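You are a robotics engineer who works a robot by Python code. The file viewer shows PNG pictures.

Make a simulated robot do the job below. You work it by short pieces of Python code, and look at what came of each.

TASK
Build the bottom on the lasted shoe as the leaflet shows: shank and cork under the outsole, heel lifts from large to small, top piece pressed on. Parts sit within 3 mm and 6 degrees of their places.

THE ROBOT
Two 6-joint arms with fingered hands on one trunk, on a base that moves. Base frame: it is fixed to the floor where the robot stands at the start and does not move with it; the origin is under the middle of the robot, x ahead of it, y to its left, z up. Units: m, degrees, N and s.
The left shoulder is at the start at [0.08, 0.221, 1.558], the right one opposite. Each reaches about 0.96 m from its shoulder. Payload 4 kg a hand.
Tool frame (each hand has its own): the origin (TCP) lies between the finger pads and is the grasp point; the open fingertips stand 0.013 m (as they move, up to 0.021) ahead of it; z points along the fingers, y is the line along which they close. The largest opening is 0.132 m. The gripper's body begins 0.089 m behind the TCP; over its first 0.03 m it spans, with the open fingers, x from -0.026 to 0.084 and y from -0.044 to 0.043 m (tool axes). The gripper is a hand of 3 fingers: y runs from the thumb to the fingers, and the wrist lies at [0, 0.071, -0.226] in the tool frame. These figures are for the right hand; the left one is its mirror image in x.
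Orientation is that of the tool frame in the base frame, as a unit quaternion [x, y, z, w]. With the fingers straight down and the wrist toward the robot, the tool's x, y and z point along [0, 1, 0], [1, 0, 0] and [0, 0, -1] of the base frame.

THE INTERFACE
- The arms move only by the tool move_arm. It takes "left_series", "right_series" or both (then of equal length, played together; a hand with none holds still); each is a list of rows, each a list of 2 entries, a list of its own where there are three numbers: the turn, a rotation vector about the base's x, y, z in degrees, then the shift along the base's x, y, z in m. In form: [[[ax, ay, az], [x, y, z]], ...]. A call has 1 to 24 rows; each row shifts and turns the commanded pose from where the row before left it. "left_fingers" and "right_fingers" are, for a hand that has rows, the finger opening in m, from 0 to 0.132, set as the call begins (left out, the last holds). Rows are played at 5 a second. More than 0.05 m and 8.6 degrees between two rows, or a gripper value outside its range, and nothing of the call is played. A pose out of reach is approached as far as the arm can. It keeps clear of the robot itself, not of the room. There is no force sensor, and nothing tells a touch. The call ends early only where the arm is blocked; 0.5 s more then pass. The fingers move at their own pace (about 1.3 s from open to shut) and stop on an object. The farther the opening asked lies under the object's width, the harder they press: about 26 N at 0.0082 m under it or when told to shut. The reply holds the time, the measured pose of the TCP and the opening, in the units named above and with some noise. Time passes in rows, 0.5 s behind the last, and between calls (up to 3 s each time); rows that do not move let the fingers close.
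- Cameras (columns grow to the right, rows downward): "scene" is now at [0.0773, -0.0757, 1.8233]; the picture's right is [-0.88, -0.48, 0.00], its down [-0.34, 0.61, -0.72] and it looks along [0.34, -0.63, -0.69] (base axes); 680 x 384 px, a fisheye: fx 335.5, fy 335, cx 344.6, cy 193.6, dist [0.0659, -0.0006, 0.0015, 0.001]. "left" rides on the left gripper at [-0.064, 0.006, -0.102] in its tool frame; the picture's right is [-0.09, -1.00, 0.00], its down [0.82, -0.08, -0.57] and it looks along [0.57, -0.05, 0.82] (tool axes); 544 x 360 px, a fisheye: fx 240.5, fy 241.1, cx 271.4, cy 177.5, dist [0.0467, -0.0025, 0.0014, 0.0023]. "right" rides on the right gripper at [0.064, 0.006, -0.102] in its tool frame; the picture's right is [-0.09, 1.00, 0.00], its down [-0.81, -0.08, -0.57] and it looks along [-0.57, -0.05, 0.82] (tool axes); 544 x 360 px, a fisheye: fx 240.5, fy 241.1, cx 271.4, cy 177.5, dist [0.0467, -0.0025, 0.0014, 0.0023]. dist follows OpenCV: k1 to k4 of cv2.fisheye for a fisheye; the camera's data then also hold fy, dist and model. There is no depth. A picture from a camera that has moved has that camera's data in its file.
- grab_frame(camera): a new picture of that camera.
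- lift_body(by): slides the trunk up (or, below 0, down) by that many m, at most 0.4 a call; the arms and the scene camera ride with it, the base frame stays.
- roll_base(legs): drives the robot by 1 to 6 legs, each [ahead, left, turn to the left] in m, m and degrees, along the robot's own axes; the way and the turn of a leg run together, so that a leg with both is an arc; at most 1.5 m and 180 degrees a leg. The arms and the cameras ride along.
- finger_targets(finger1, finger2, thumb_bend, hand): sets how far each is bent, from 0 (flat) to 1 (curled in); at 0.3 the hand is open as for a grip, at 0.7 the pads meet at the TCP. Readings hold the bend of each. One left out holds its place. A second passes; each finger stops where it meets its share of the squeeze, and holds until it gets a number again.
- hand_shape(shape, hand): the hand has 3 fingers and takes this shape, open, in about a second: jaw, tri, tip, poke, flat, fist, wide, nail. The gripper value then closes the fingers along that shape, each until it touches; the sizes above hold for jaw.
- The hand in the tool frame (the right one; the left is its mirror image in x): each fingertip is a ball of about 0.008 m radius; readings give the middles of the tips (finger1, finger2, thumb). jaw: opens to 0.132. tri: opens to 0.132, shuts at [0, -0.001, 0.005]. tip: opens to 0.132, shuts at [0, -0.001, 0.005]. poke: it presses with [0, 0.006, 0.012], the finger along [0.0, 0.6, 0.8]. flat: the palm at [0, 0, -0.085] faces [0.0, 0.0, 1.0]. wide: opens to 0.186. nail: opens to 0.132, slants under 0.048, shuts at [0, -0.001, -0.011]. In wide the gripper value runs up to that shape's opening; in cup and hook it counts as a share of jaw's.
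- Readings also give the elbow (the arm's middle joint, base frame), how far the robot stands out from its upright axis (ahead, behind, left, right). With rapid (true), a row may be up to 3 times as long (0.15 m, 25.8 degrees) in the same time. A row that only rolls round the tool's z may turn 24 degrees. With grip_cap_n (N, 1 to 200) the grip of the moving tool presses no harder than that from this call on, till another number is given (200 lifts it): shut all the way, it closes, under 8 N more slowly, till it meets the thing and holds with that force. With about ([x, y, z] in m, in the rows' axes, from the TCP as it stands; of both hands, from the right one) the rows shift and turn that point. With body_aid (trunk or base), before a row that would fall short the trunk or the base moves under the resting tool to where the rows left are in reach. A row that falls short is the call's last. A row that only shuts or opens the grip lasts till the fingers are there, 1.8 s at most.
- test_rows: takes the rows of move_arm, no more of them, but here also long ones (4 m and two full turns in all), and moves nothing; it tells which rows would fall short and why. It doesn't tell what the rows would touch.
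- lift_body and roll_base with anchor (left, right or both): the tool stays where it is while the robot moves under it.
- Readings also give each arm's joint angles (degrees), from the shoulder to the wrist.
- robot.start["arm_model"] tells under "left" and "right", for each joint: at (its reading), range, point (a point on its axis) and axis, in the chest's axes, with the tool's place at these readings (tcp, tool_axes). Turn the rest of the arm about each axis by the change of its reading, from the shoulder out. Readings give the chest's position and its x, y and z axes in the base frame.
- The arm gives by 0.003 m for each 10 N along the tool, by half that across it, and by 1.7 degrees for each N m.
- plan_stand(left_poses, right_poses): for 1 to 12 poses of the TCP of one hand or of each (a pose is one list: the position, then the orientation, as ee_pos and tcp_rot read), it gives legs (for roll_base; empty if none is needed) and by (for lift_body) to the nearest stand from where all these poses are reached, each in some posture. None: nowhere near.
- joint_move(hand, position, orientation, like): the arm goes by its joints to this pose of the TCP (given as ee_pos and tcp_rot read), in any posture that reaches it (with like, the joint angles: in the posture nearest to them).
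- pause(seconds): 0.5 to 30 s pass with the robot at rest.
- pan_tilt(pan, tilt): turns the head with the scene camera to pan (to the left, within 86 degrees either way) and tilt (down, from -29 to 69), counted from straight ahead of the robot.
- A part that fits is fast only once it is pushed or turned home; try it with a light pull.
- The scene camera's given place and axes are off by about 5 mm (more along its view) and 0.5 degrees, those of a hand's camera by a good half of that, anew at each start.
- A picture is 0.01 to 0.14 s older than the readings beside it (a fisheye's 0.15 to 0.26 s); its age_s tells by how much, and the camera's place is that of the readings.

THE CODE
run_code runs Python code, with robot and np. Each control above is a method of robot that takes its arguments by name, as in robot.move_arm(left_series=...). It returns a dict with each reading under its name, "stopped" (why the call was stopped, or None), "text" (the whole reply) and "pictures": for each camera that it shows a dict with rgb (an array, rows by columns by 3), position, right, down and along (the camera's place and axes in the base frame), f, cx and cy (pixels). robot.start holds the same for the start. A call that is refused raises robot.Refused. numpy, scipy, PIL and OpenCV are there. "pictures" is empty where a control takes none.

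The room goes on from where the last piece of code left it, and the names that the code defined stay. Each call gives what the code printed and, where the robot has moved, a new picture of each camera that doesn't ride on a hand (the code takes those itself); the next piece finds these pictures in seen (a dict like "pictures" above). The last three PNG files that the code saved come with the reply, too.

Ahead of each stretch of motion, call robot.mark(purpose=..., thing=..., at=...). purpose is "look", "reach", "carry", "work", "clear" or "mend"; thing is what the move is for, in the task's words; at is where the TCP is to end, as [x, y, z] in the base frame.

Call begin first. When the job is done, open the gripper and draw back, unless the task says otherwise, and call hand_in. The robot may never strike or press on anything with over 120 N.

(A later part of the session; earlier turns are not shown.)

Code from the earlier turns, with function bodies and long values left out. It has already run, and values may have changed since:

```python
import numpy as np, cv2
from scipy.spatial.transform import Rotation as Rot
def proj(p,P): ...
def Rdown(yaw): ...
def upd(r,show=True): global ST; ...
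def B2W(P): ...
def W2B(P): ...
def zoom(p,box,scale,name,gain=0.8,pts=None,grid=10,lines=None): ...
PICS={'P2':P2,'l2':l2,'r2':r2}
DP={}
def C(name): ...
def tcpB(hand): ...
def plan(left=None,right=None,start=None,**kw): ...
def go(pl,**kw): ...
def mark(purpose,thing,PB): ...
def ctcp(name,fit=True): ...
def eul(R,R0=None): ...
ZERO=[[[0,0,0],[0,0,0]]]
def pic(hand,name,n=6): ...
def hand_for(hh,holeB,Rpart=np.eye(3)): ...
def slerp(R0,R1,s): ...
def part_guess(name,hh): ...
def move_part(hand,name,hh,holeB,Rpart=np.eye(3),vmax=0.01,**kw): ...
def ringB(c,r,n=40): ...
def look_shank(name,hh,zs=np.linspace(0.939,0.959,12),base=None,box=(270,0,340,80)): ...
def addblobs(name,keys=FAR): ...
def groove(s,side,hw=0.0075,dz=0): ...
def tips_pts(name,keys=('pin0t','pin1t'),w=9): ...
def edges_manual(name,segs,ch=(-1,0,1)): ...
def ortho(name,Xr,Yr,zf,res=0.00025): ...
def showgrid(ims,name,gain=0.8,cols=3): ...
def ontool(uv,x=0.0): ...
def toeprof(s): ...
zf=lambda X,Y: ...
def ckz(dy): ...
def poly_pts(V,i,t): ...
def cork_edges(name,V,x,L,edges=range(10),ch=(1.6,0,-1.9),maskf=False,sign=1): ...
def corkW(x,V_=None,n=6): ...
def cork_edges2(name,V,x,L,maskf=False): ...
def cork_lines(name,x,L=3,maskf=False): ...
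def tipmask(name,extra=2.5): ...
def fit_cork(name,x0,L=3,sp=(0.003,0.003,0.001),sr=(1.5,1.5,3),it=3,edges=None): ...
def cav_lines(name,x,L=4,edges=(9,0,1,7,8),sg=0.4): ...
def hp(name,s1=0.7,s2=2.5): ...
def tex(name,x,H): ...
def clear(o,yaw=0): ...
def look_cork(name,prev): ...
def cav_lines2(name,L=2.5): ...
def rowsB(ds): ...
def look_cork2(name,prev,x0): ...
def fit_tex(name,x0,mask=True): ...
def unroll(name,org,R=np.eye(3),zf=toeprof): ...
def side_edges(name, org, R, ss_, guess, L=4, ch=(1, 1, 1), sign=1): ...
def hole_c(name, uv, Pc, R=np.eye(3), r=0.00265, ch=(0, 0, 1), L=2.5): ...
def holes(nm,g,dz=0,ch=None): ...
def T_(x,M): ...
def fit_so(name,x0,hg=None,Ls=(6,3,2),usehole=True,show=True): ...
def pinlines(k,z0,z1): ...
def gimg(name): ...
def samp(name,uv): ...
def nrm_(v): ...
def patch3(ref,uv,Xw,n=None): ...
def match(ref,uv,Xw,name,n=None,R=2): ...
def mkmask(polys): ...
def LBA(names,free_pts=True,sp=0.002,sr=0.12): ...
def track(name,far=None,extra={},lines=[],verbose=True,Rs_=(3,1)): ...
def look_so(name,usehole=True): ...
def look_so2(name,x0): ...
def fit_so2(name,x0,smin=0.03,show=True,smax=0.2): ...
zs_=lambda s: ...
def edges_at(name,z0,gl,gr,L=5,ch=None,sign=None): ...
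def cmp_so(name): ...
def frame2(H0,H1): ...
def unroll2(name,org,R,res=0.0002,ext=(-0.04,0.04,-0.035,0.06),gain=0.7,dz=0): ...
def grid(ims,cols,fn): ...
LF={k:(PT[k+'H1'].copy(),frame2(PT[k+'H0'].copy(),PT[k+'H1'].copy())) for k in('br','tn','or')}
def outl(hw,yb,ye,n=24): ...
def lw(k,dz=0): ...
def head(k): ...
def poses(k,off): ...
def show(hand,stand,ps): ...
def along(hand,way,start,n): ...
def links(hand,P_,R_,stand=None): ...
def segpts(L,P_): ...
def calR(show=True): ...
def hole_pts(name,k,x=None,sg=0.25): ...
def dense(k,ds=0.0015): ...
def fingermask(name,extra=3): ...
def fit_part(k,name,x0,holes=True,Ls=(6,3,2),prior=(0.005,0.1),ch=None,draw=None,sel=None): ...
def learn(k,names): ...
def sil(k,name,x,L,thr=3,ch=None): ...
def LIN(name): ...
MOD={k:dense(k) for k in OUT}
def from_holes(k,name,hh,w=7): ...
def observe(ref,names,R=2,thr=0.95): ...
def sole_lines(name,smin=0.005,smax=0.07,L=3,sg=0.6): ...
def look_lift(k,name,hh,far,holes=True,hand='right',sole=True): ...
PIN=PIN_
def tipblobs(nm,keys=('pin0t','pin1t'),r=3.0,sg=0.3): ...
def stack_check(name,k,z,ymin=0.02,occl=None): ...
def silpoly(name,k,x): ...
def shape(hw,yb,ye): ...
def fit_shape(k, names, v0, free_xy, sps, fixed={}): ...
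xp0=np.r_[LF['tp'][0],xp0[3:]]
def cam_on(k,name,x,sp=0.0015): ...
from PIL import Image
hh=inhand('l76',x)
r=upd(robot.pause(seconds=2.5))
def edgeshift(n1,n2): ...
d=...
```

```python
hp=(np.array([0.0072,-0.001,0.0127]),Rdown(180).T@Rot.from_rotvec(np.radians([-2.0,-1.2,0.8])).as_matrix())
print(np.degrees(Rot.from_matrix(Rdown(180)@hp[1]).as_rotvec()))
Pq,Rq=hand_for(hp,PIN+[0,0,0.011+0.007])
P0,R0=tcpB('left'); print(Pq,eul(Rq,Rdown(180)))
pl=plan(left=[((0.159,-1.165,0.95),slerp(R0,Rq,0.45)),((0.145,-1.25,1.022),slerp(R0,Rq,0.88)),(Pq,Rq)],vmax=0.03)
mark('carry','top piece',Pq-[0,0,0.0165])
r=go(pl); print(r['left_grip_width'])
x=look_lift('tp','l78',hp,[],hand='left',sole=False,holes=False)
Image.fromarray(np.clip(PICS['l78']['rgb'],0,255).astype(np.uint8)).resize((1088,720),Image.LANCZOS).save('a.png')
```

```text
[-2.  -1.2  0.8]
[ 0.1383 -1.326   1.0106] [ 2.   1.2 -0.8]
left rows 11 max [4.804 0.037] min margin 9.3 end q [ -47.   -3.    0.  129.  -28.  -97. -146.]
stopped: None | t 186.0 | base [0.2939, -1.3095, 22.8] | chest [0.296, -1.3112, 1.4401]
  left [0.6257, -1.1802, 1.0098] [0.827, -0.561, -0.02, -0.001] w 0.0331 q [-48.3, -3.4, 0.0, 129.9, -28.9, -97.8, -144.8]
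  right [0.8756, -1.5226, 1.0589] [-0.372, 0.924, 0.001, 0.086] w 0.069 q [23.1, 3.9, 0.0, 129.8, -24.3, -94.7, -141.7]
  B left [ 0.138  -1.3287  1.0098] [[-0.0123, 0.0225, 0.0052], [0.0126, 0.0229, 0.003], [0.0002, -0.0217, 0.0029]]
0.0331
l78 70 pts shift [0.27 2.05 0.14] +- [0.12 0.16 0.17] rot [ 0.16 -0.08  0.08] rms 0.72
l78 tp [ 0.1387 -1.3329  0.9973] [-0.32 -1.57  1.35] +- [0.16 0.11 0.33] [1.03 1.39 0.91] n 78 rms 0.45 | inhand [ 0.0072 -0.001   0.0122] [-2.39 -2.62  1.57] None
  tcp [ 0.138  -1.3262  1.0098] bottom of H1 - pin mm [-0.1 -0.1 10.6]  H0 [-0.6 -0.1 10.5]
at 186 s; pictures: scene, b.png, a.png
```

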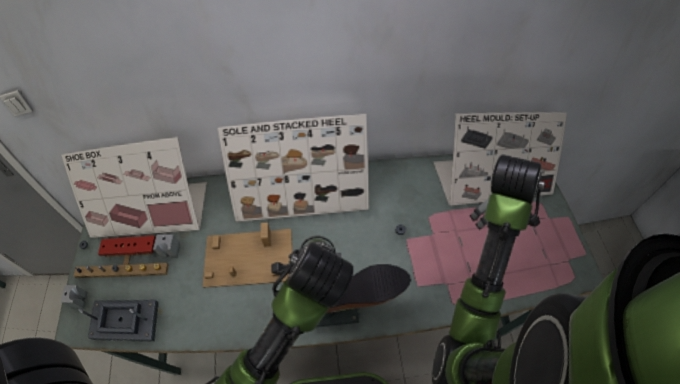

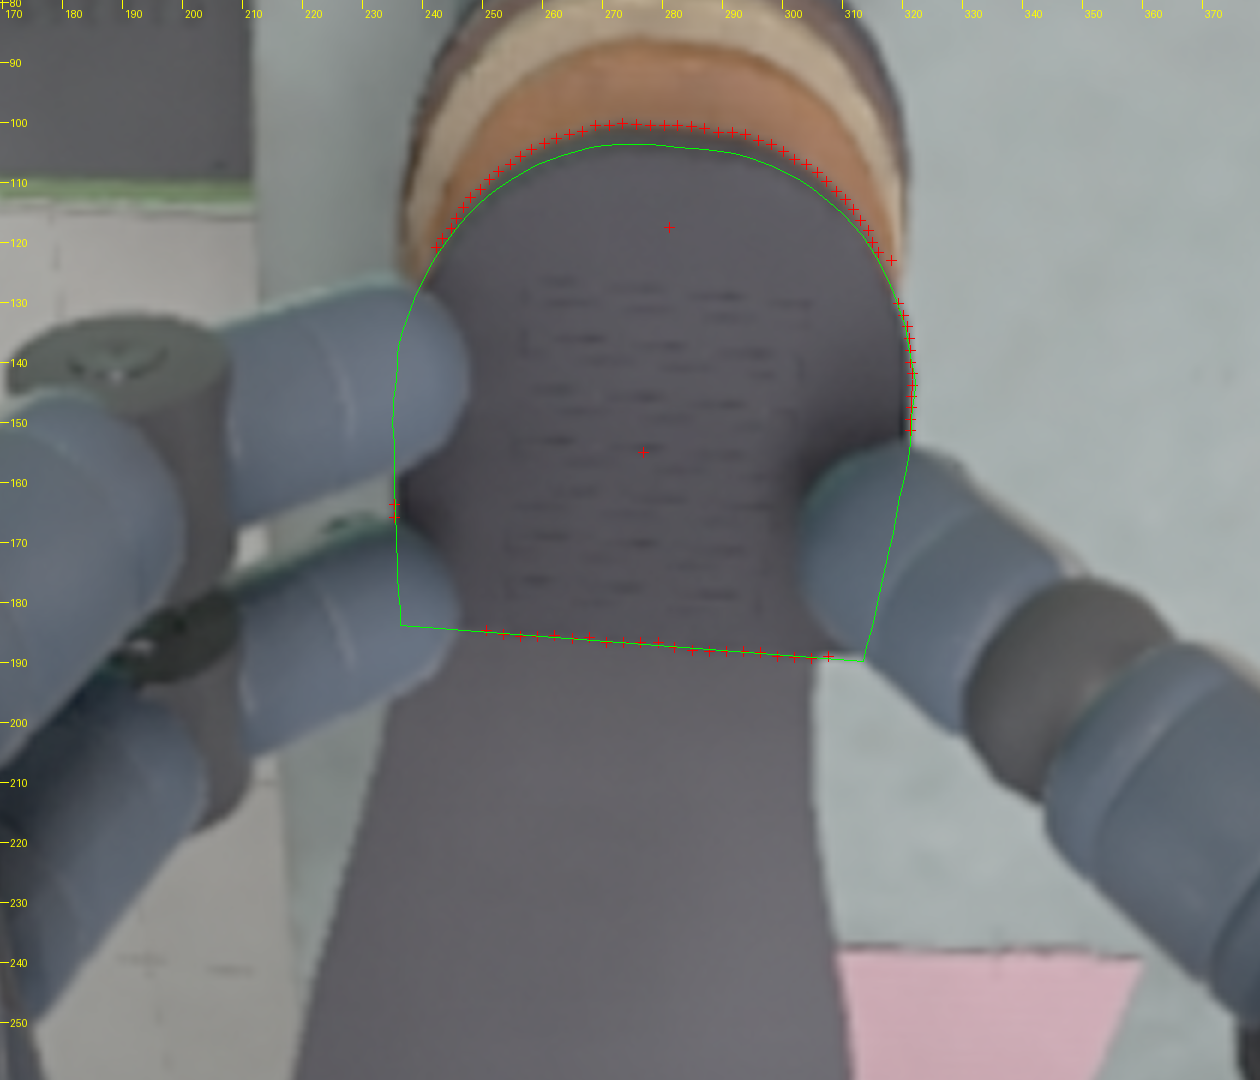

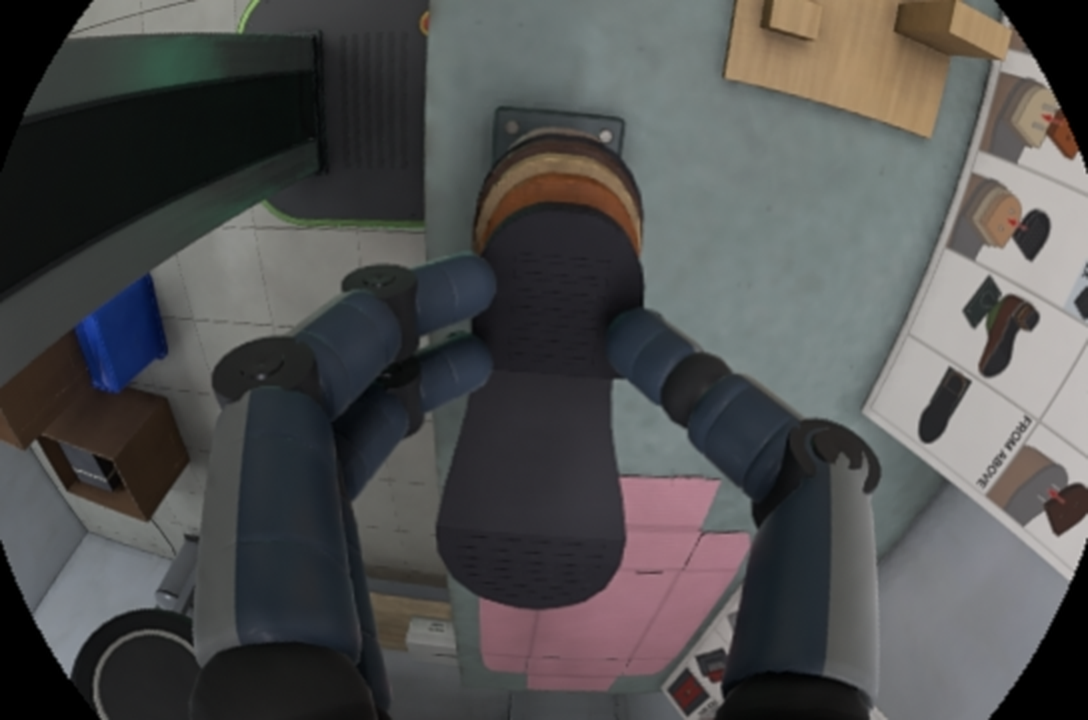

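```python
xg=part_guess('l78',hp); print(xg[:3],np.degrees(xg[3:]),((T_(xg,[[0,0,-0.007],[0,0.024,-0.007]])-PIN-[[0,0,0],[0,0.024,0]])*1000).round(1))
r=go({'left_series':rowsB([(0.2,0,-4.5),(0,0,-3.5)])})
x=look_lift('tp','l79',hp,[],hand='left',sole=False,holes=False)
xg=part_guess('l79',hp); print(xg[:3],np.degrees(xg[3:]),((T_(xg,[[0,0,-0.007],[0,0.024,-0.007]])-PIN-[[0,0,0],[0,0.024,0]])*1000).round(1))
```

```text
[ 0.1387 -1.3329  0.9968] [ 0.0719 -0.1398  0.6005] [[-0.2 -0.1 10.1]
 [-0.5 -0.1 10.2]]
stopped: None | t 186.8 | base [0.2939, -1.3095, 22.8] | chest [0.2959, -1.311, 1.4401]
  left [0.6252, -1.1796, 1.0023] [0.827, -0.561, -0.019, -0.001] w 0.0331 q [-48.1, -4.1, 0.0, 129.2, -28.6, -96.4, -144.2]
  right [0.8756, -1.5224, 1.059] [-0.372, 0.924, 0.001, 0.086] w 0.069 q [23.1, 3.9, 0.0, 129.8, -24.3, -94.7, -141.7]
  B left [ 0.1378 -1.3279  1.0023] [[-0.0123, 0.0225, 0.0052], [0.0126, 0.0229, 0.003], [0.0002, -0.0217, 0.0029]]
l79 70 pts shift [ 0.24 -0.59  0.02] +- [0.11 0.15 0.16] rot [-0.01 -0.03  0.1 ] rms 0.68
l79 tp [ 0.1388 -1.3346  0.99  ] [-0.79 -0.25  0.51] +- [0.17 0.1  0.32] [1.04 1.49 0.98] n 77 rms 0.46 | inhand [ 0.0072 -0.0009  0.0123] [-2.62 -1.34  0.77] None
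  tcp [ 0.1381 -1.3278  1.0025] bottom of H1 - pin mm [-0.1 -1.9  3.3]  H0 [-0.3 -1.9  3. ]
[ 0.1388 -1.3346  0.9896] [-0.1709 -0.1089  0.5281] [[-0.1 -1.9  2.9]
 [-0.3 -1.9  2.8]]
at 187 s; pictures: scene, b.png
```

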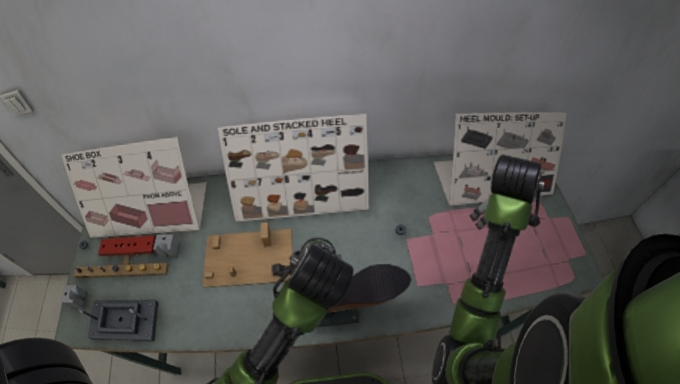

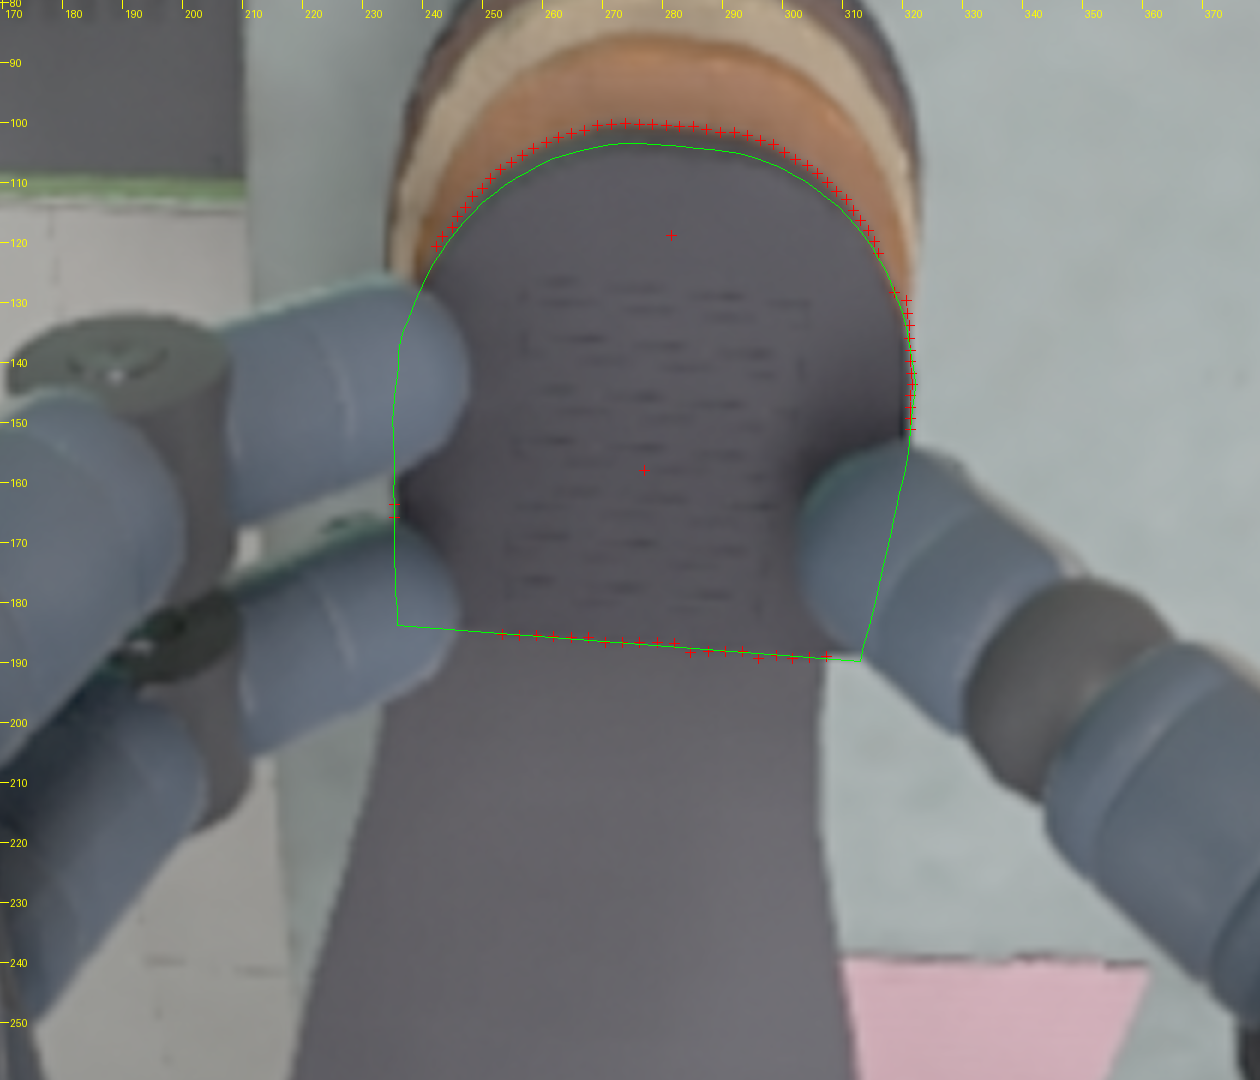

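```python
r=go({'left_series':rowsB([(0.15,1.8,-1.4)])+ZERO})
def lookp(nm):
    x=look_lift('tp',nm,hp,[],hand='left',sole=False,holes=False)
    xg=part_guess(nm,hp); print('by hand:',xg[:3],np.degrees(xg[3:]).round(2),((T_(xg,[[0,0,-0.007],[0,0.024,-0.007]])-PIN-[[0,0,0],[0,0.024,0]])*1000).round(1).tolist()); return x
x=lookp('l80')
```

```text
stopped: None | t 187.5 | base [0.2939, -1.3095, 22.8] | chest [0.296, -1.311, 1.4401]
  left [0.6255, -1.1776, 0.9997] [0.827, -0.561, -0.02, 0.0] w 0.0331 q [-47.8, -4.4, 0.0, 129.2, -28.4, -96.0, -144.3]
  right [0.8756, -1.5224, 1.0589] [-0.372, 0.924, 0.001, 0.086] w 0.069 q [23.1, 3.9, 0.0, 129.8, -24.3, -94.7, -141.7]
  B left [ 0.1388 -1.3262  0.9997] [[-0.0123, 0.0225, 0.0052], [0.0126, 0.0229, 0.003], [0.0002, -0.0217, 0.0029]]
l80 69 pts shift [-0.25 -0.75 -0.6 ] +- [0.11 0.14 0.16] rot [ 0.04 -0.09  0.08] rms 0.72
l80 tp [ 0.139  -1.3333  0.9866] [-0.89 -0.39  0.38] +- [0.16 0.1  0.33] [1.05 1.42 0.94] n 77 rms 0.41 | inhand [ 0.0072 -0.0009  0.0124] [-2.72 -1.54  0.62] None
  tcp [ 0.1383 -1.3265  0.9992] bottom of H1 - pin mm [ 0.1 -0.6 -0.1]  H0 [-0.1 -0.6 -0.4]
by hand: [ 0.1391 -1.3333  0.9863] [-0.16 -0.06  0.56] [[0.1, -0.5, -0.4], [-0.1, -0.5, -0.5]]
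at 188 s; pictures: scene, b.png
```

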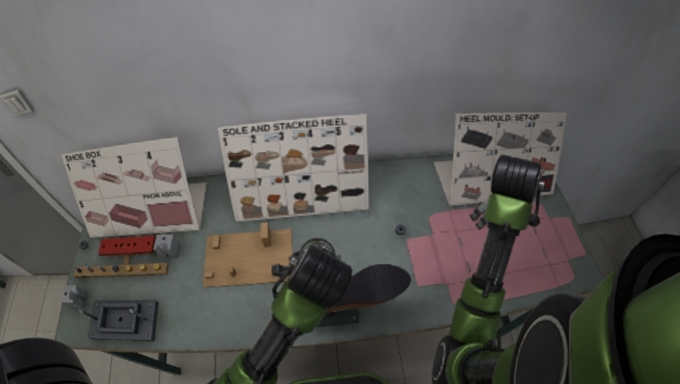

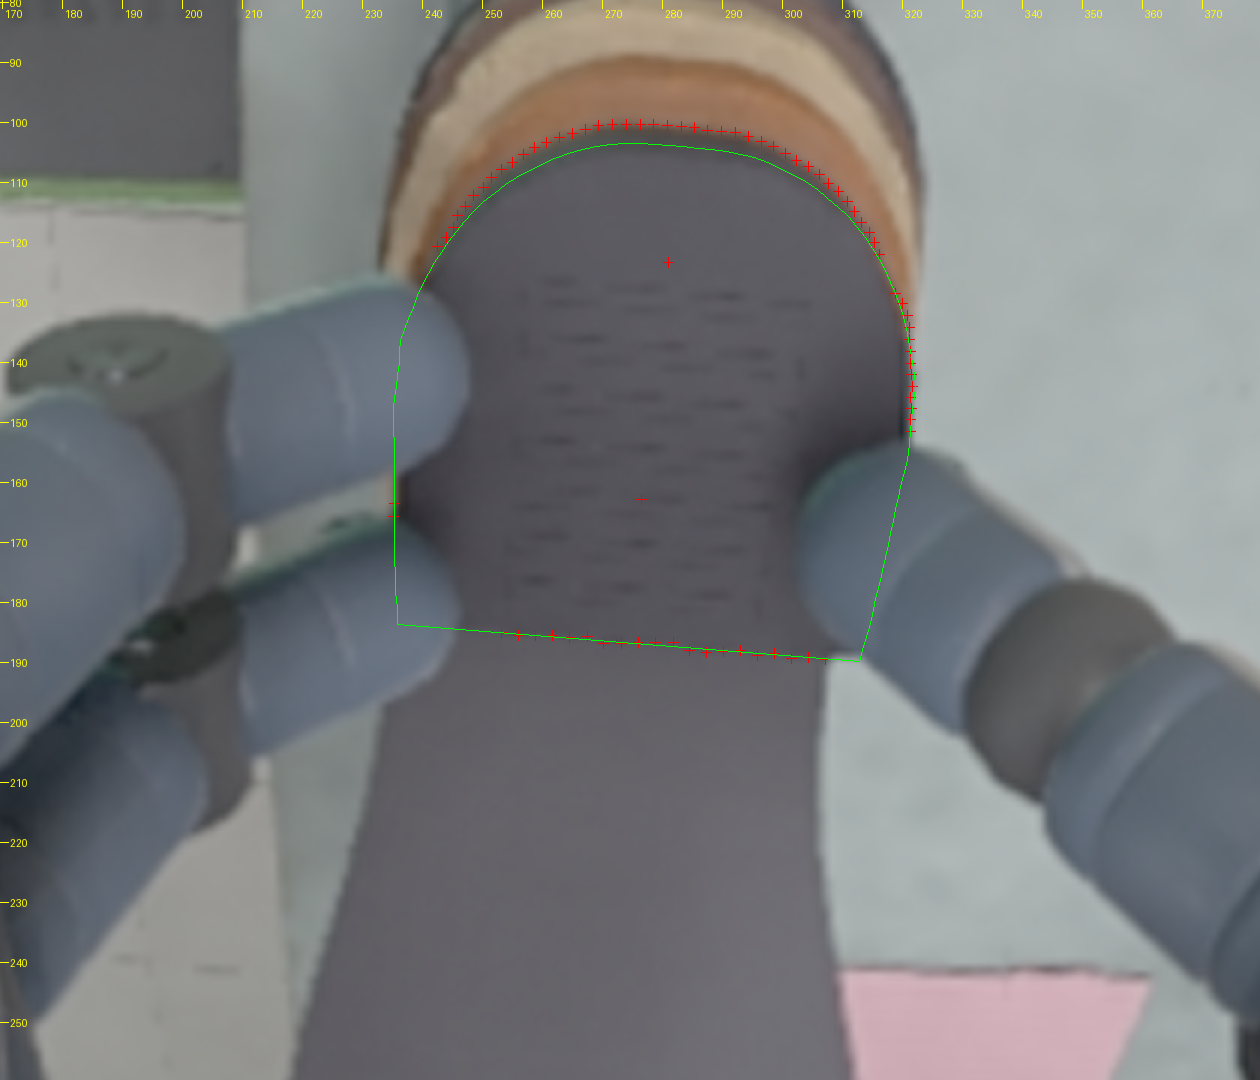

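```python
mark('work','top piece',(0.138,-1.326,0.993))
r=go({'left_series':rowsB([(0,0.4,-0.6),(0,0,-1.4),(0,0,-1.5)])+ZERO})
x=lookp('l81')
```

```text
stopped: None | t 188.5 | base [0.2939, -1.3095, 22.8] | chest [0.296, -1.3112, 1.4401]
  left [0.6259, -1.1775, 0.9966] [0.827, -0.561, -0.02, 0.0] w 0.0331 q [-47.8, -4.6, 0.0, 128.8, -28.4, -95.5, -144.0]
  right [0.8756, -1.5225, 1.0589] [-0.372, 0.924, 0.001, 0.086] w 0.069 q [23.1, 3.9, 0.0, 129.8, -24.3, -94.7, -141.7]
  B left [ 0.1392 -1.3262  0.9966] [[-0.0123, 0.0225, 0.0052], [0.0126, 0.0229, 0.003], [0.0002, -0.0232, 0.0014]]
l81 70 pts shift [-0.49  0.4   1.28] +- [0.11 0.14 0.16] rot [-0.06 -0.09  0.1 ] rms 0.59
l81 tp [ 0.1393 -1.3324  0.9855] [-0.59  1.   -0.2 ] +- [0.24 0.11 0.33] [1.06 1.64 1.19] n 79 rms 0.53 | inhand [ 0.0071 -0.0007  0.012 ] [-2.37 -0.12  0.02] None
  tcp [ 0.1388 -1.3256  0.9977] bottom of H1 - pin mm [ 0.2  0.3 -1.2]  H0 [ 0.3  0.3 -1.4]
by hand: [ 0.1395 -1.3324  0.9848] [-0.22 -0.1   0.56] [[0.6, 0.3, -1.9], [0.3, 0.3, -2.0]]
at 189 s; pictures: scene, b.png
```

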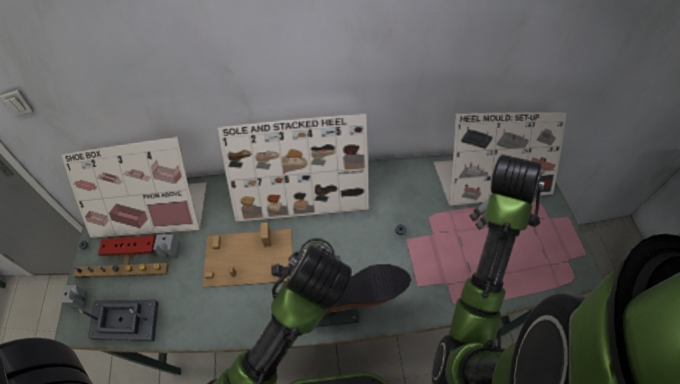

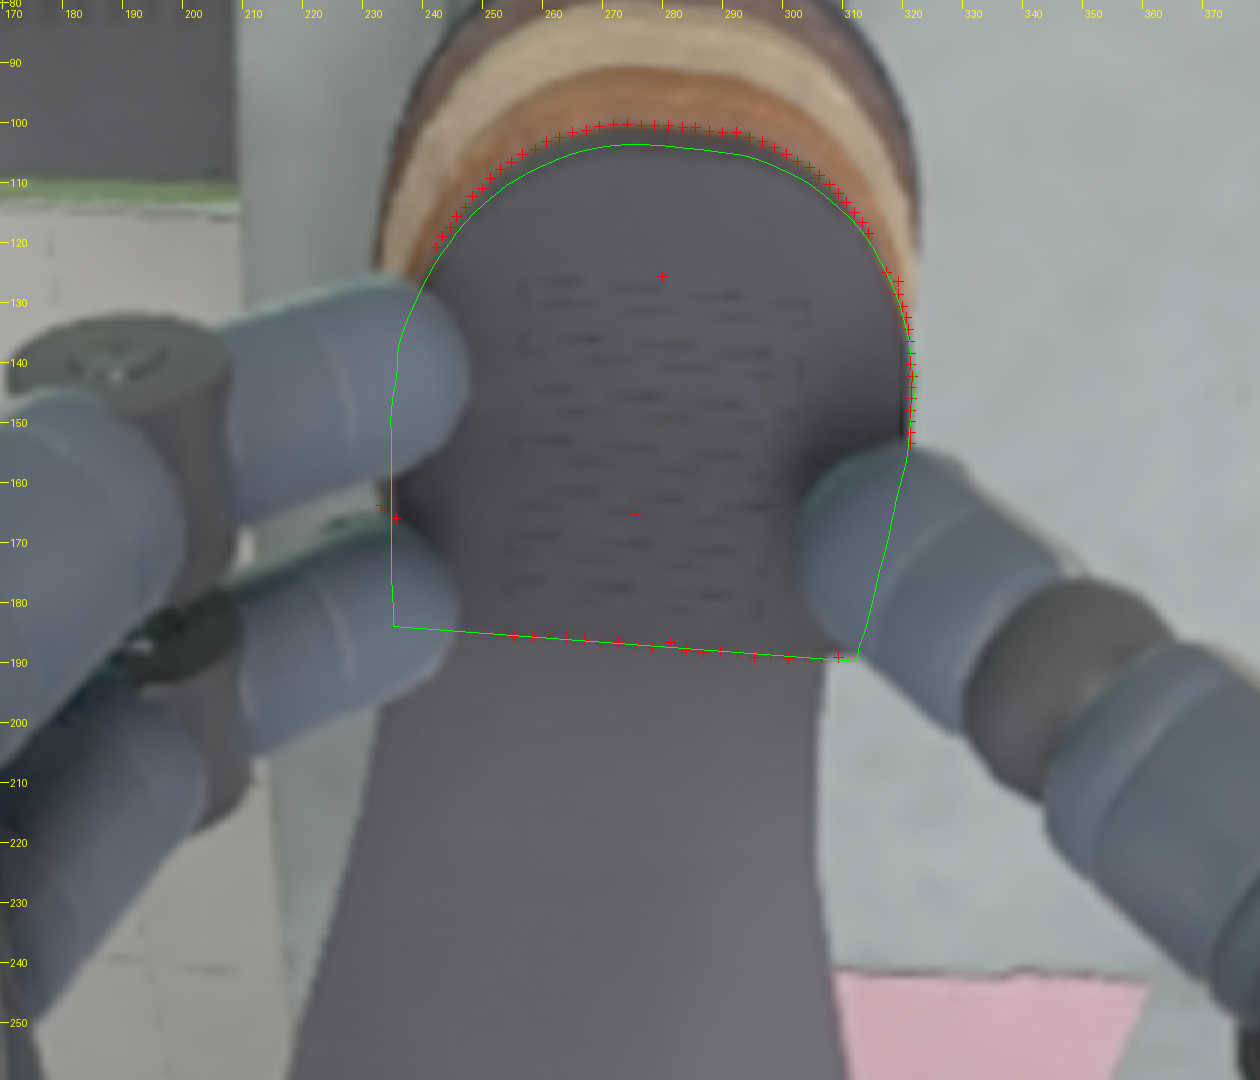

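```python
r=go({'left_series':rowsB([(-0.2,-0.1,-1.3),(0,0,-1.3),(0,0,-1.4)])+ZERO})
x=lookp('l82')
```

```text
stopped: None | t 189.4 | base [0.2939, -1.3095, 22.8] | chest [0.2955, -1.3112, 1.4402]
  left [0.6262, -1.1764, 0.9948] [0.828, -0.561, -0.016, -0.001] w 0.0335 q [-47.7, -4.8, 0.0, 128.7, -28.3, -95.0, -143.9]
  right [0.8753, -1.5225, 1.0591] [-0.372, 0.924, 0.001, 0.086] w 0.069 q [23.1, 3.9, 0.0, 129.7, -24.3, -94.7, -141.7]
  B left [ 0.1399 -1.3253  0.9948] [[-0.0123, 0.0225, 0.0052], [0.0126, 0.0229, 0.003], [0.0002, -0.0232, 0.0014]]
l82 70 pts shift [-0.51 -0.8  -0.29] +- [0.11 0.14 0.16] rot [0.14 0.07 0.  ] rms 0.63
l82 tp [ 0.1393 -1.3324  0.9828] [-0.88  0.51 -0.04] +- [0.24 0.11 0.33] [1.06 1.77 1.27] n 78 rms 0.58 | inhand [ 0.0071 -0.0006  0.0117] [-2.64 -0.55  0.2 ] None
  tcp [ 0.1389 -1.3257  0.9948] bottom of H1 - pin mm [ 0.3  0.3 -3.8]  H0 [ 0.3  0.2 -4.2]
by hand: [ 0.1396 -1.3325  0.9818] [-0.24 -0.15  0.55] [[0.7, 0.2, -4.8], [0.5, 0.2, -4.9]]
at 189 s; pictures: scene, b.png
```

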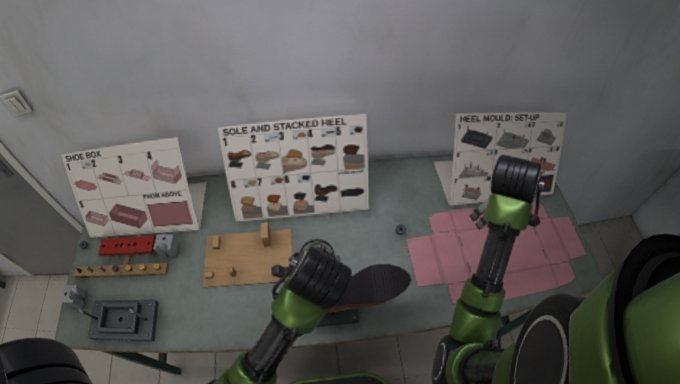

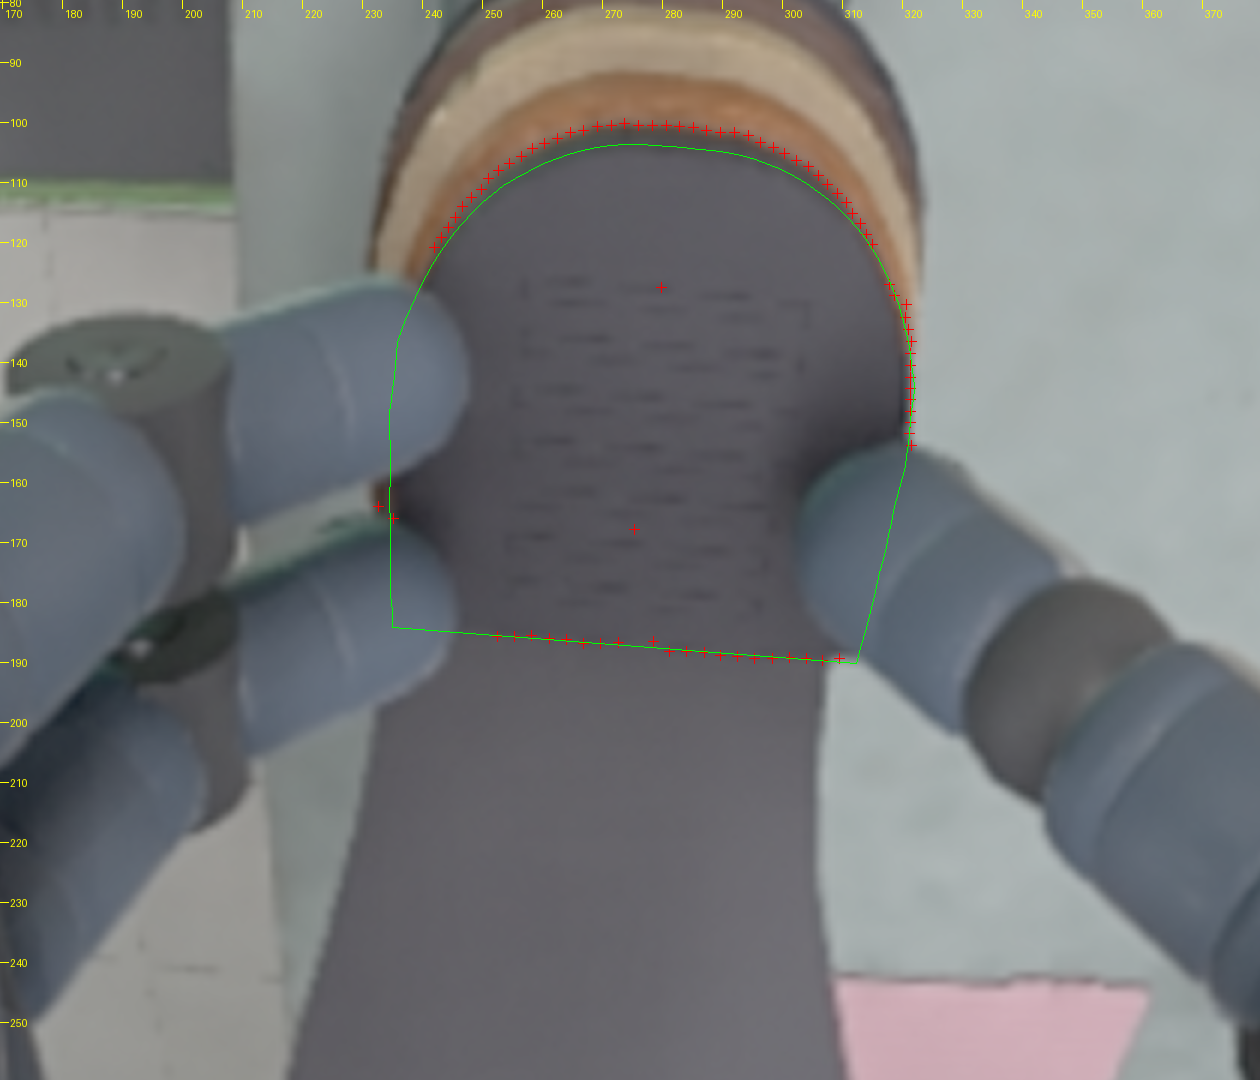

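```python
r=go({'left_series':rowsB([(-0.3,0,-2),(0,0,-2),(0,0,-2)])+ZERO})
x=lookp('l83')
```

```text
stopped: None | t 190.6 | base [0.2939, -1.3094, 22.8] | chest [0.294, -1.311, 1.4402]
  left [0.6266, -1.1777, 0.9958] [0.828, -0.561, -0.017, -0.001] w 0.0355 q [-47.7, -4.7, 0.0, 128.4, -28.3, -94.9, -143.8]
  right [0.8747, -1.5225, 1.0591] [-0.372, 0.924, 0.001, 0.086] w 0.069 q [23.1, 3.9, 0.0, 129.6, -24.3, -94.6, -141.6]
  B left [ 0.1398 -1.3267  0.9958] [[-0.0125, 0.0229, 0.0031], [0.0126, 0.0229, 0.003], [0.0002, -0.0232, 0.0014]]
l83 69 pts shift [-1.17  0.32 -1.45] +- [0.12 0.14 0.16] rot [-0.14 -0.19  0.03] rms 0.64
l83 tp [ 0.1389 -1.3327  0.9834] [-1.12  0.71 -0.22] +- [0.26 0.11 0.32] [1.03 1.89 1.38] n 77 rms 0.56 | inhand [ 0.007  -0.0009  0.0107] [-2.63 -0.1   0.01] None
  tcp [ 0.1381 -1.326   0.9942] bottom of H1 - pin mm [-0.1 -0.  -3.3]  H0 [-0.  -0.  -3.8]
by hand: [ 0.1389 -1.3328  0.9813] [-0.49 -0.4   0.55] [[0.0, -0.1, -5.3], [-0.2, -0.1, -5.5]]
at 191 s; pictures: scene, b.png
```

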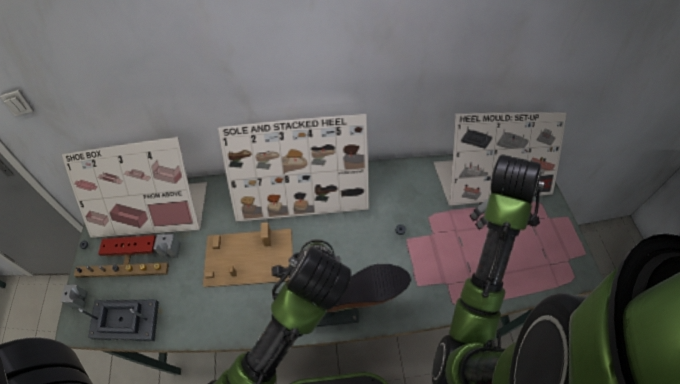

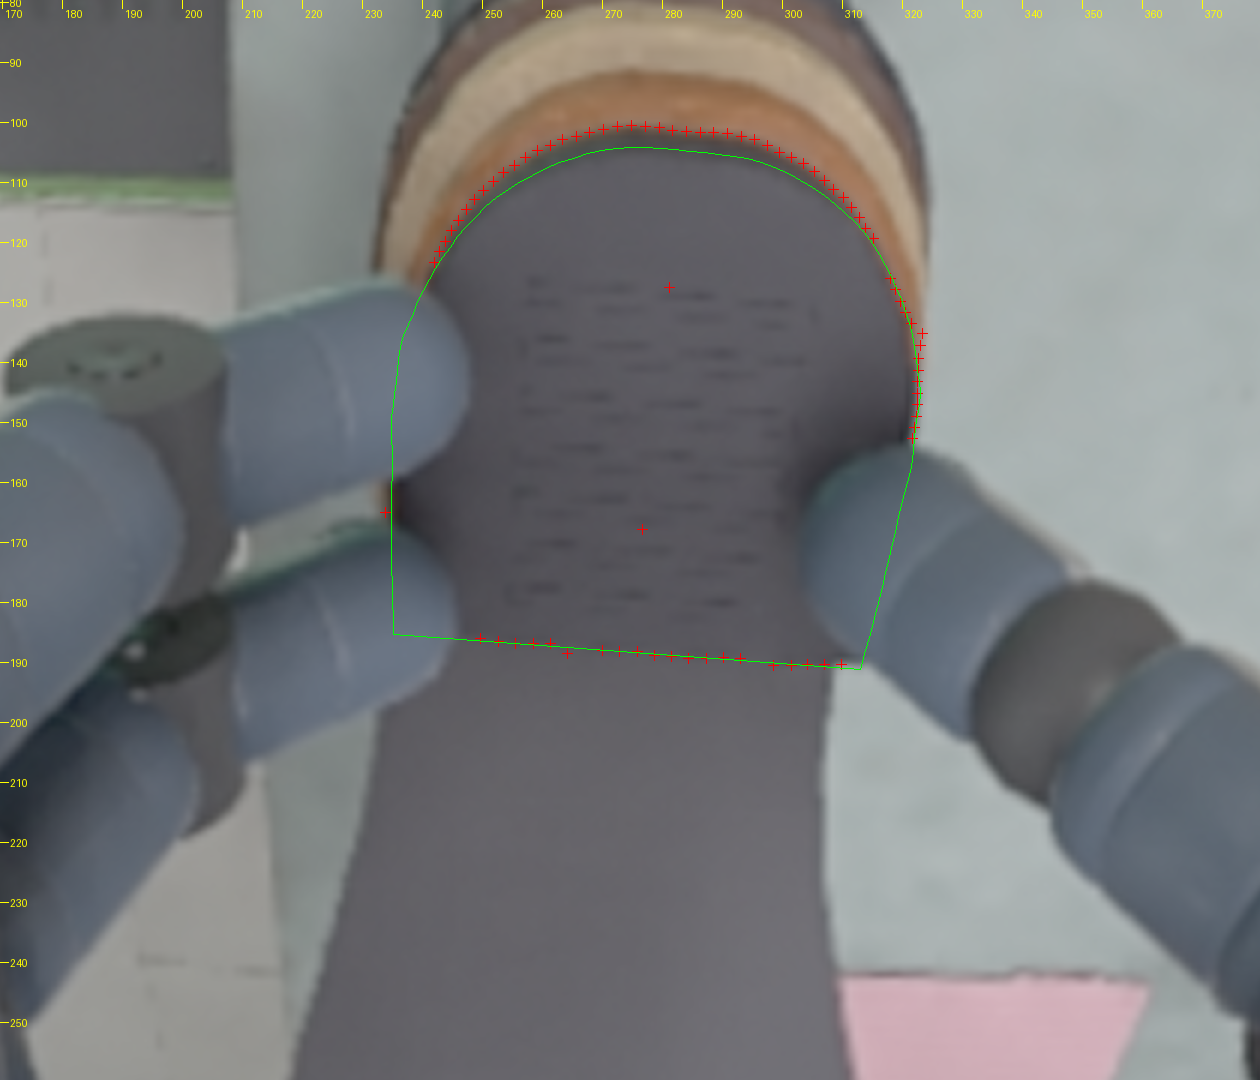

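```python
r=go({'left_series':rowsB([(0,0,-2.5),(0,0,-2.5),(0,0,-2.5)])+ZERO})
x=lookp('l84')
```

```text
stopped: None | t 191.6 | base [0.2939, -1.3094, 22.8] | chest [0.2926, -1.31, 1.4409]
  left [0.6251, -1.1775, 0.9942] [0.827, -0.562, -0.016, -0.002] w 0.0371 q [-47.7, -4.8, 0.0, 128.3, -28.4, -94.5, -143.6]
  right [0.8737, -1.5226, 1.0591] [-0.372, 0.924, 0.001, 0.086] w 0.069 q [23.1, 3.9, 0.0, 129.6, -24.3, -94.6, -141.6]
  B left [ 0.1385 -1.3259  0.9942] [[-0.0125, 0.0229, 0.0031], [0.0118, 0.0232, 0.0032], [0.0, -0.0227, 0.0018]]
l84 69 pts shift [-0.02 -0.34 -0.61] +- [0.13 0.14 0.17] rot [0.12 0.04 0.1 ] rms 0.65
l84 tp [ 0.1391 -1.3327  0.9832] [-1.57 -0.19  0.68] +- [0.26 0.1  0.32] [1.07 1.88 1.38] n 77 rms 0.44 | inhand [ 0.007  -0.001   0.0103] [-3.29 -0.99  0.93] None
  tcp [ 0.1382 -1.326   0.9937] bottom of H1 - pin mm [ 0.1 -0.1 -3.5]  H0 [-0.1 -0.1 -4.1]
by hand: [ 0.139  -1.3328  0.9808] [-0.28 -0.4   0.54] [[0.1, -0.1, -5.9], [-0.1, -0.1, -6.0]]
at 192 s; pictures: scene, b.png
```

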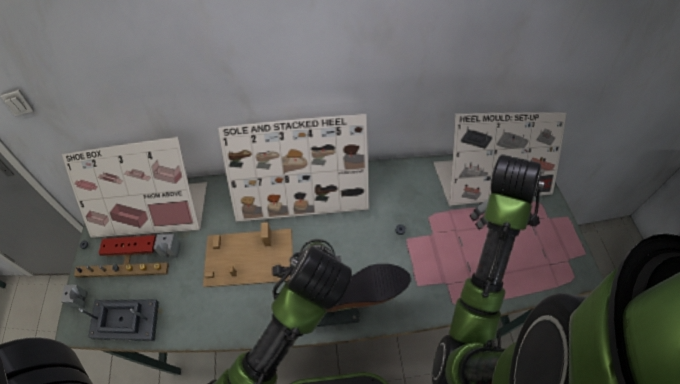

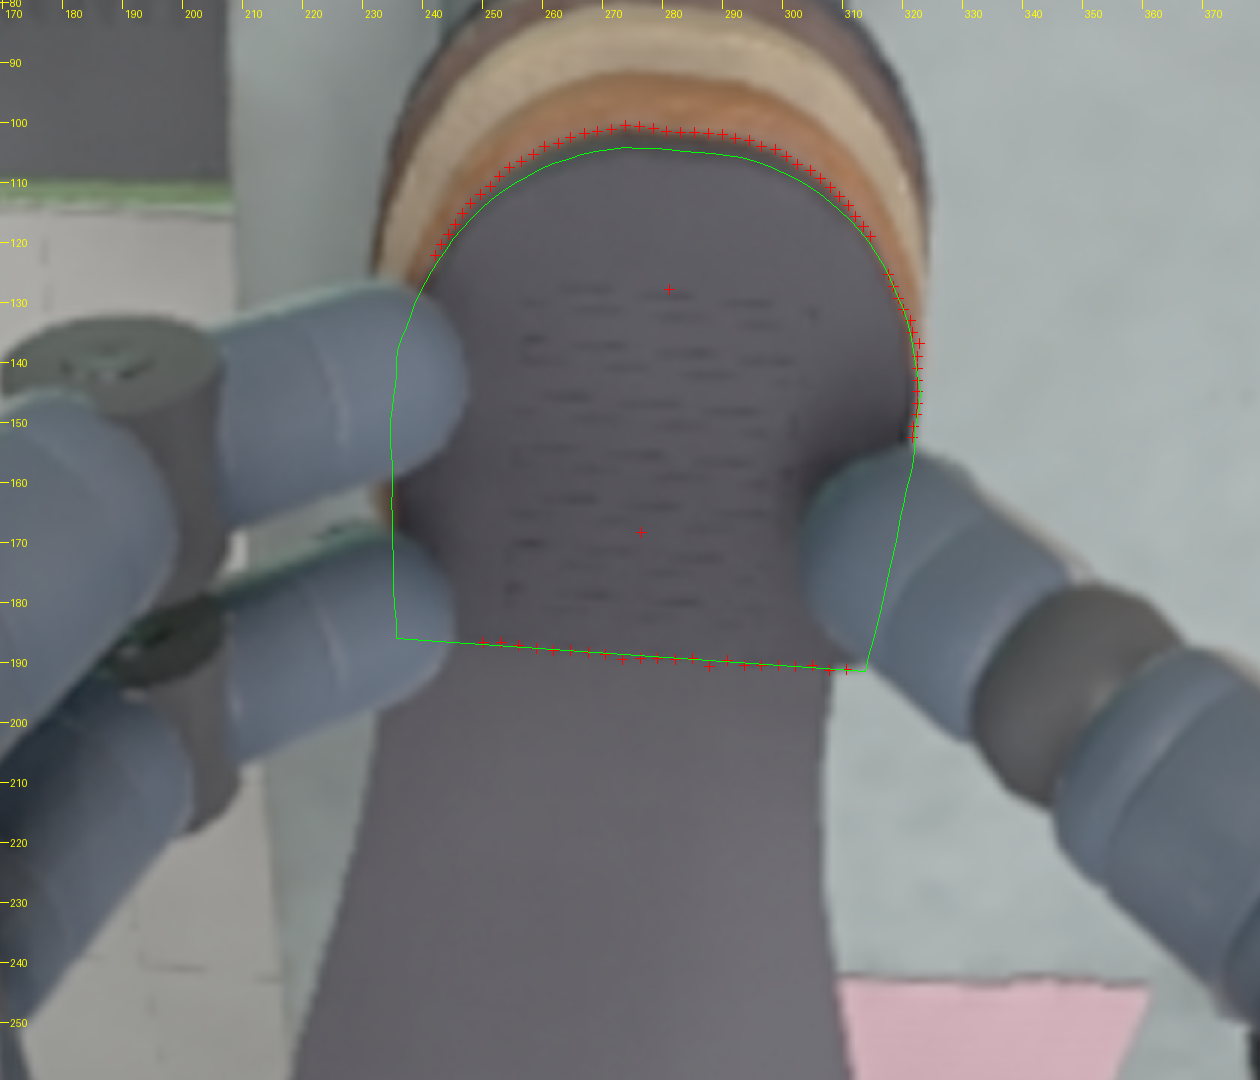

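```python
p=pic('right','r24',12)
c=C('r24') if 'r24' in DP else None
DP['r24']=np.zeros(6); c=C('r24'); uv=proj(c,B2W(np.array([PIN])))[0]; print(uv, W2B(c['position']))
Image.fromarray(np.clip(PICS['r24']['rgb'],0,255).astype(np.uint8)).resize((1088,720),Image.LANCZOS).save('a.png')
u,v=int(uv[0]),int(uv[1])
zoom(PICS['r24'],(max(u-40,0),max(v-40,0),u+40,v+40),12,'b.png',gain=0.5)
```

```text
[572.641  151.0296] [ 0.1605 -1.7568  1.1509]
at 192 s; pictures: a.png, b.png
```

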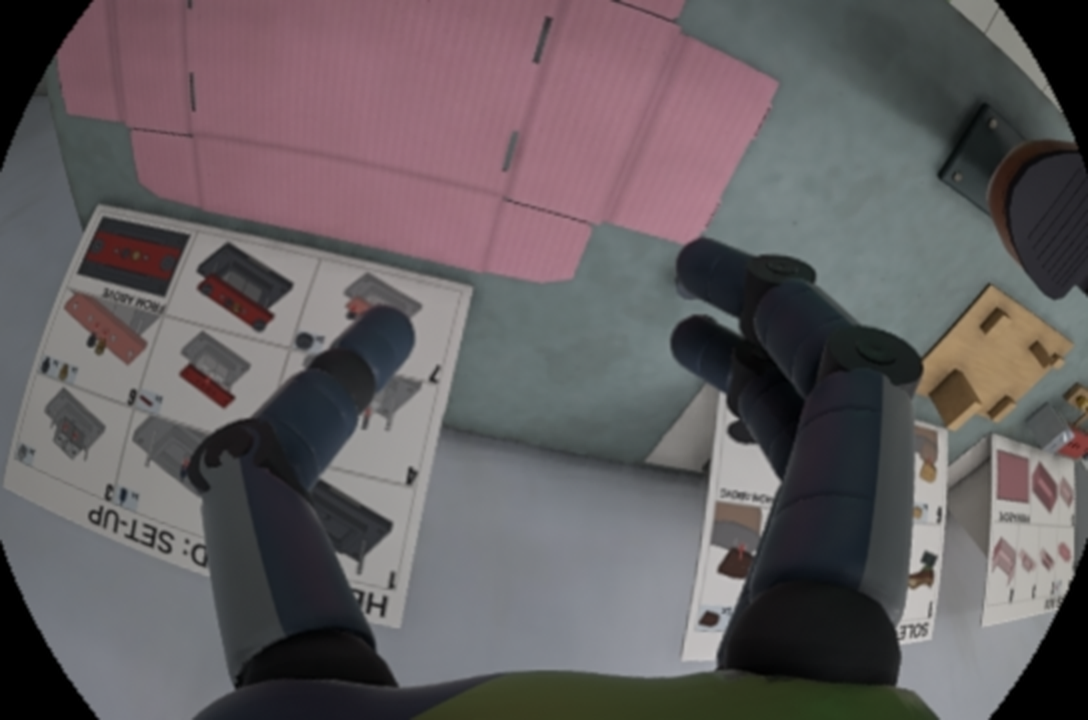

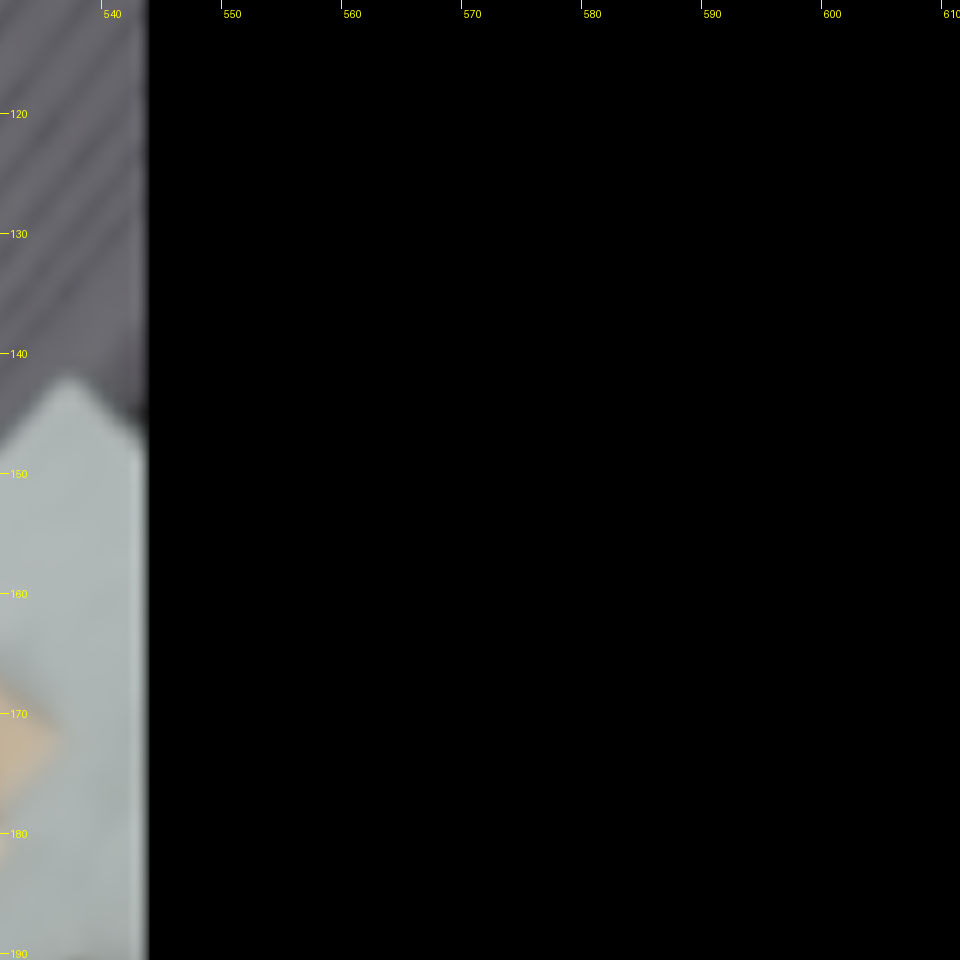

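```python
mark('work','top piece',(0.138,-1.326,0.997))
r=go({'left_series':rowsB([(0,0,5),(0,0,6),(0,0,5),(0,0,2.5)])+ZERO})
x=lookp('l85')
```

```text
stopped: None | t 192.8 | base [0.294, -1.3095, 22.8] | chest [0.2972, -1.3109, 1.4395]
  left [0.6241, -1.1789, 0.9952] [0.827, -0.562, -0.021, 0.0] w 0.0341 q [-47.8, -4.7, 0.0, 128.8, -28.4, -95.6, -144.1]
  right [0.8764, -1.524, 1.0595] [-0.373, 0.924, 0.001, 0.085] w 0.069 q [23.1, 4.0, 0.0, 129.9, -24.3, -94.9, -141.8]
  B left [ 0.137  -1.3268  0.9952] [[-0.0118, 0.0215, 0.0038], [0.0125, 0.0234, 0.004], [0.0, -0.0227, 0.0018]]
l85 66 pts shift [ 0.57  0.13 -1.07] +- [0.13 0.14 0.16] rot [ 0.03 -0.03  0.09] rms 0.55
l85 tp [ 0.1389 -1.3327  0.9832] [-1.59  0.4  -0.13] +- [0.26 0.1  0.33] [1.13 1.97 1.41] n 76 rms 0.56 | inhand [ 0.0071 -0.0013  0.0113] [-3.62 -0.92  0.15] None
  tcp [ 0.1379 -1.326   0.9948] bottom of H1 - pin mm [-0.  -0.1 -3.5]  H0 [ 0.  -0.1 -4.1]
by hand: [ 0.1386 -1.3327  0.9818] [0.04 0.11 0.5 ] [[-0.3, 0.1, -4.8], [-0.6, 0.1, -4.8]]
at 193 s; pictures: scene, b.png
```

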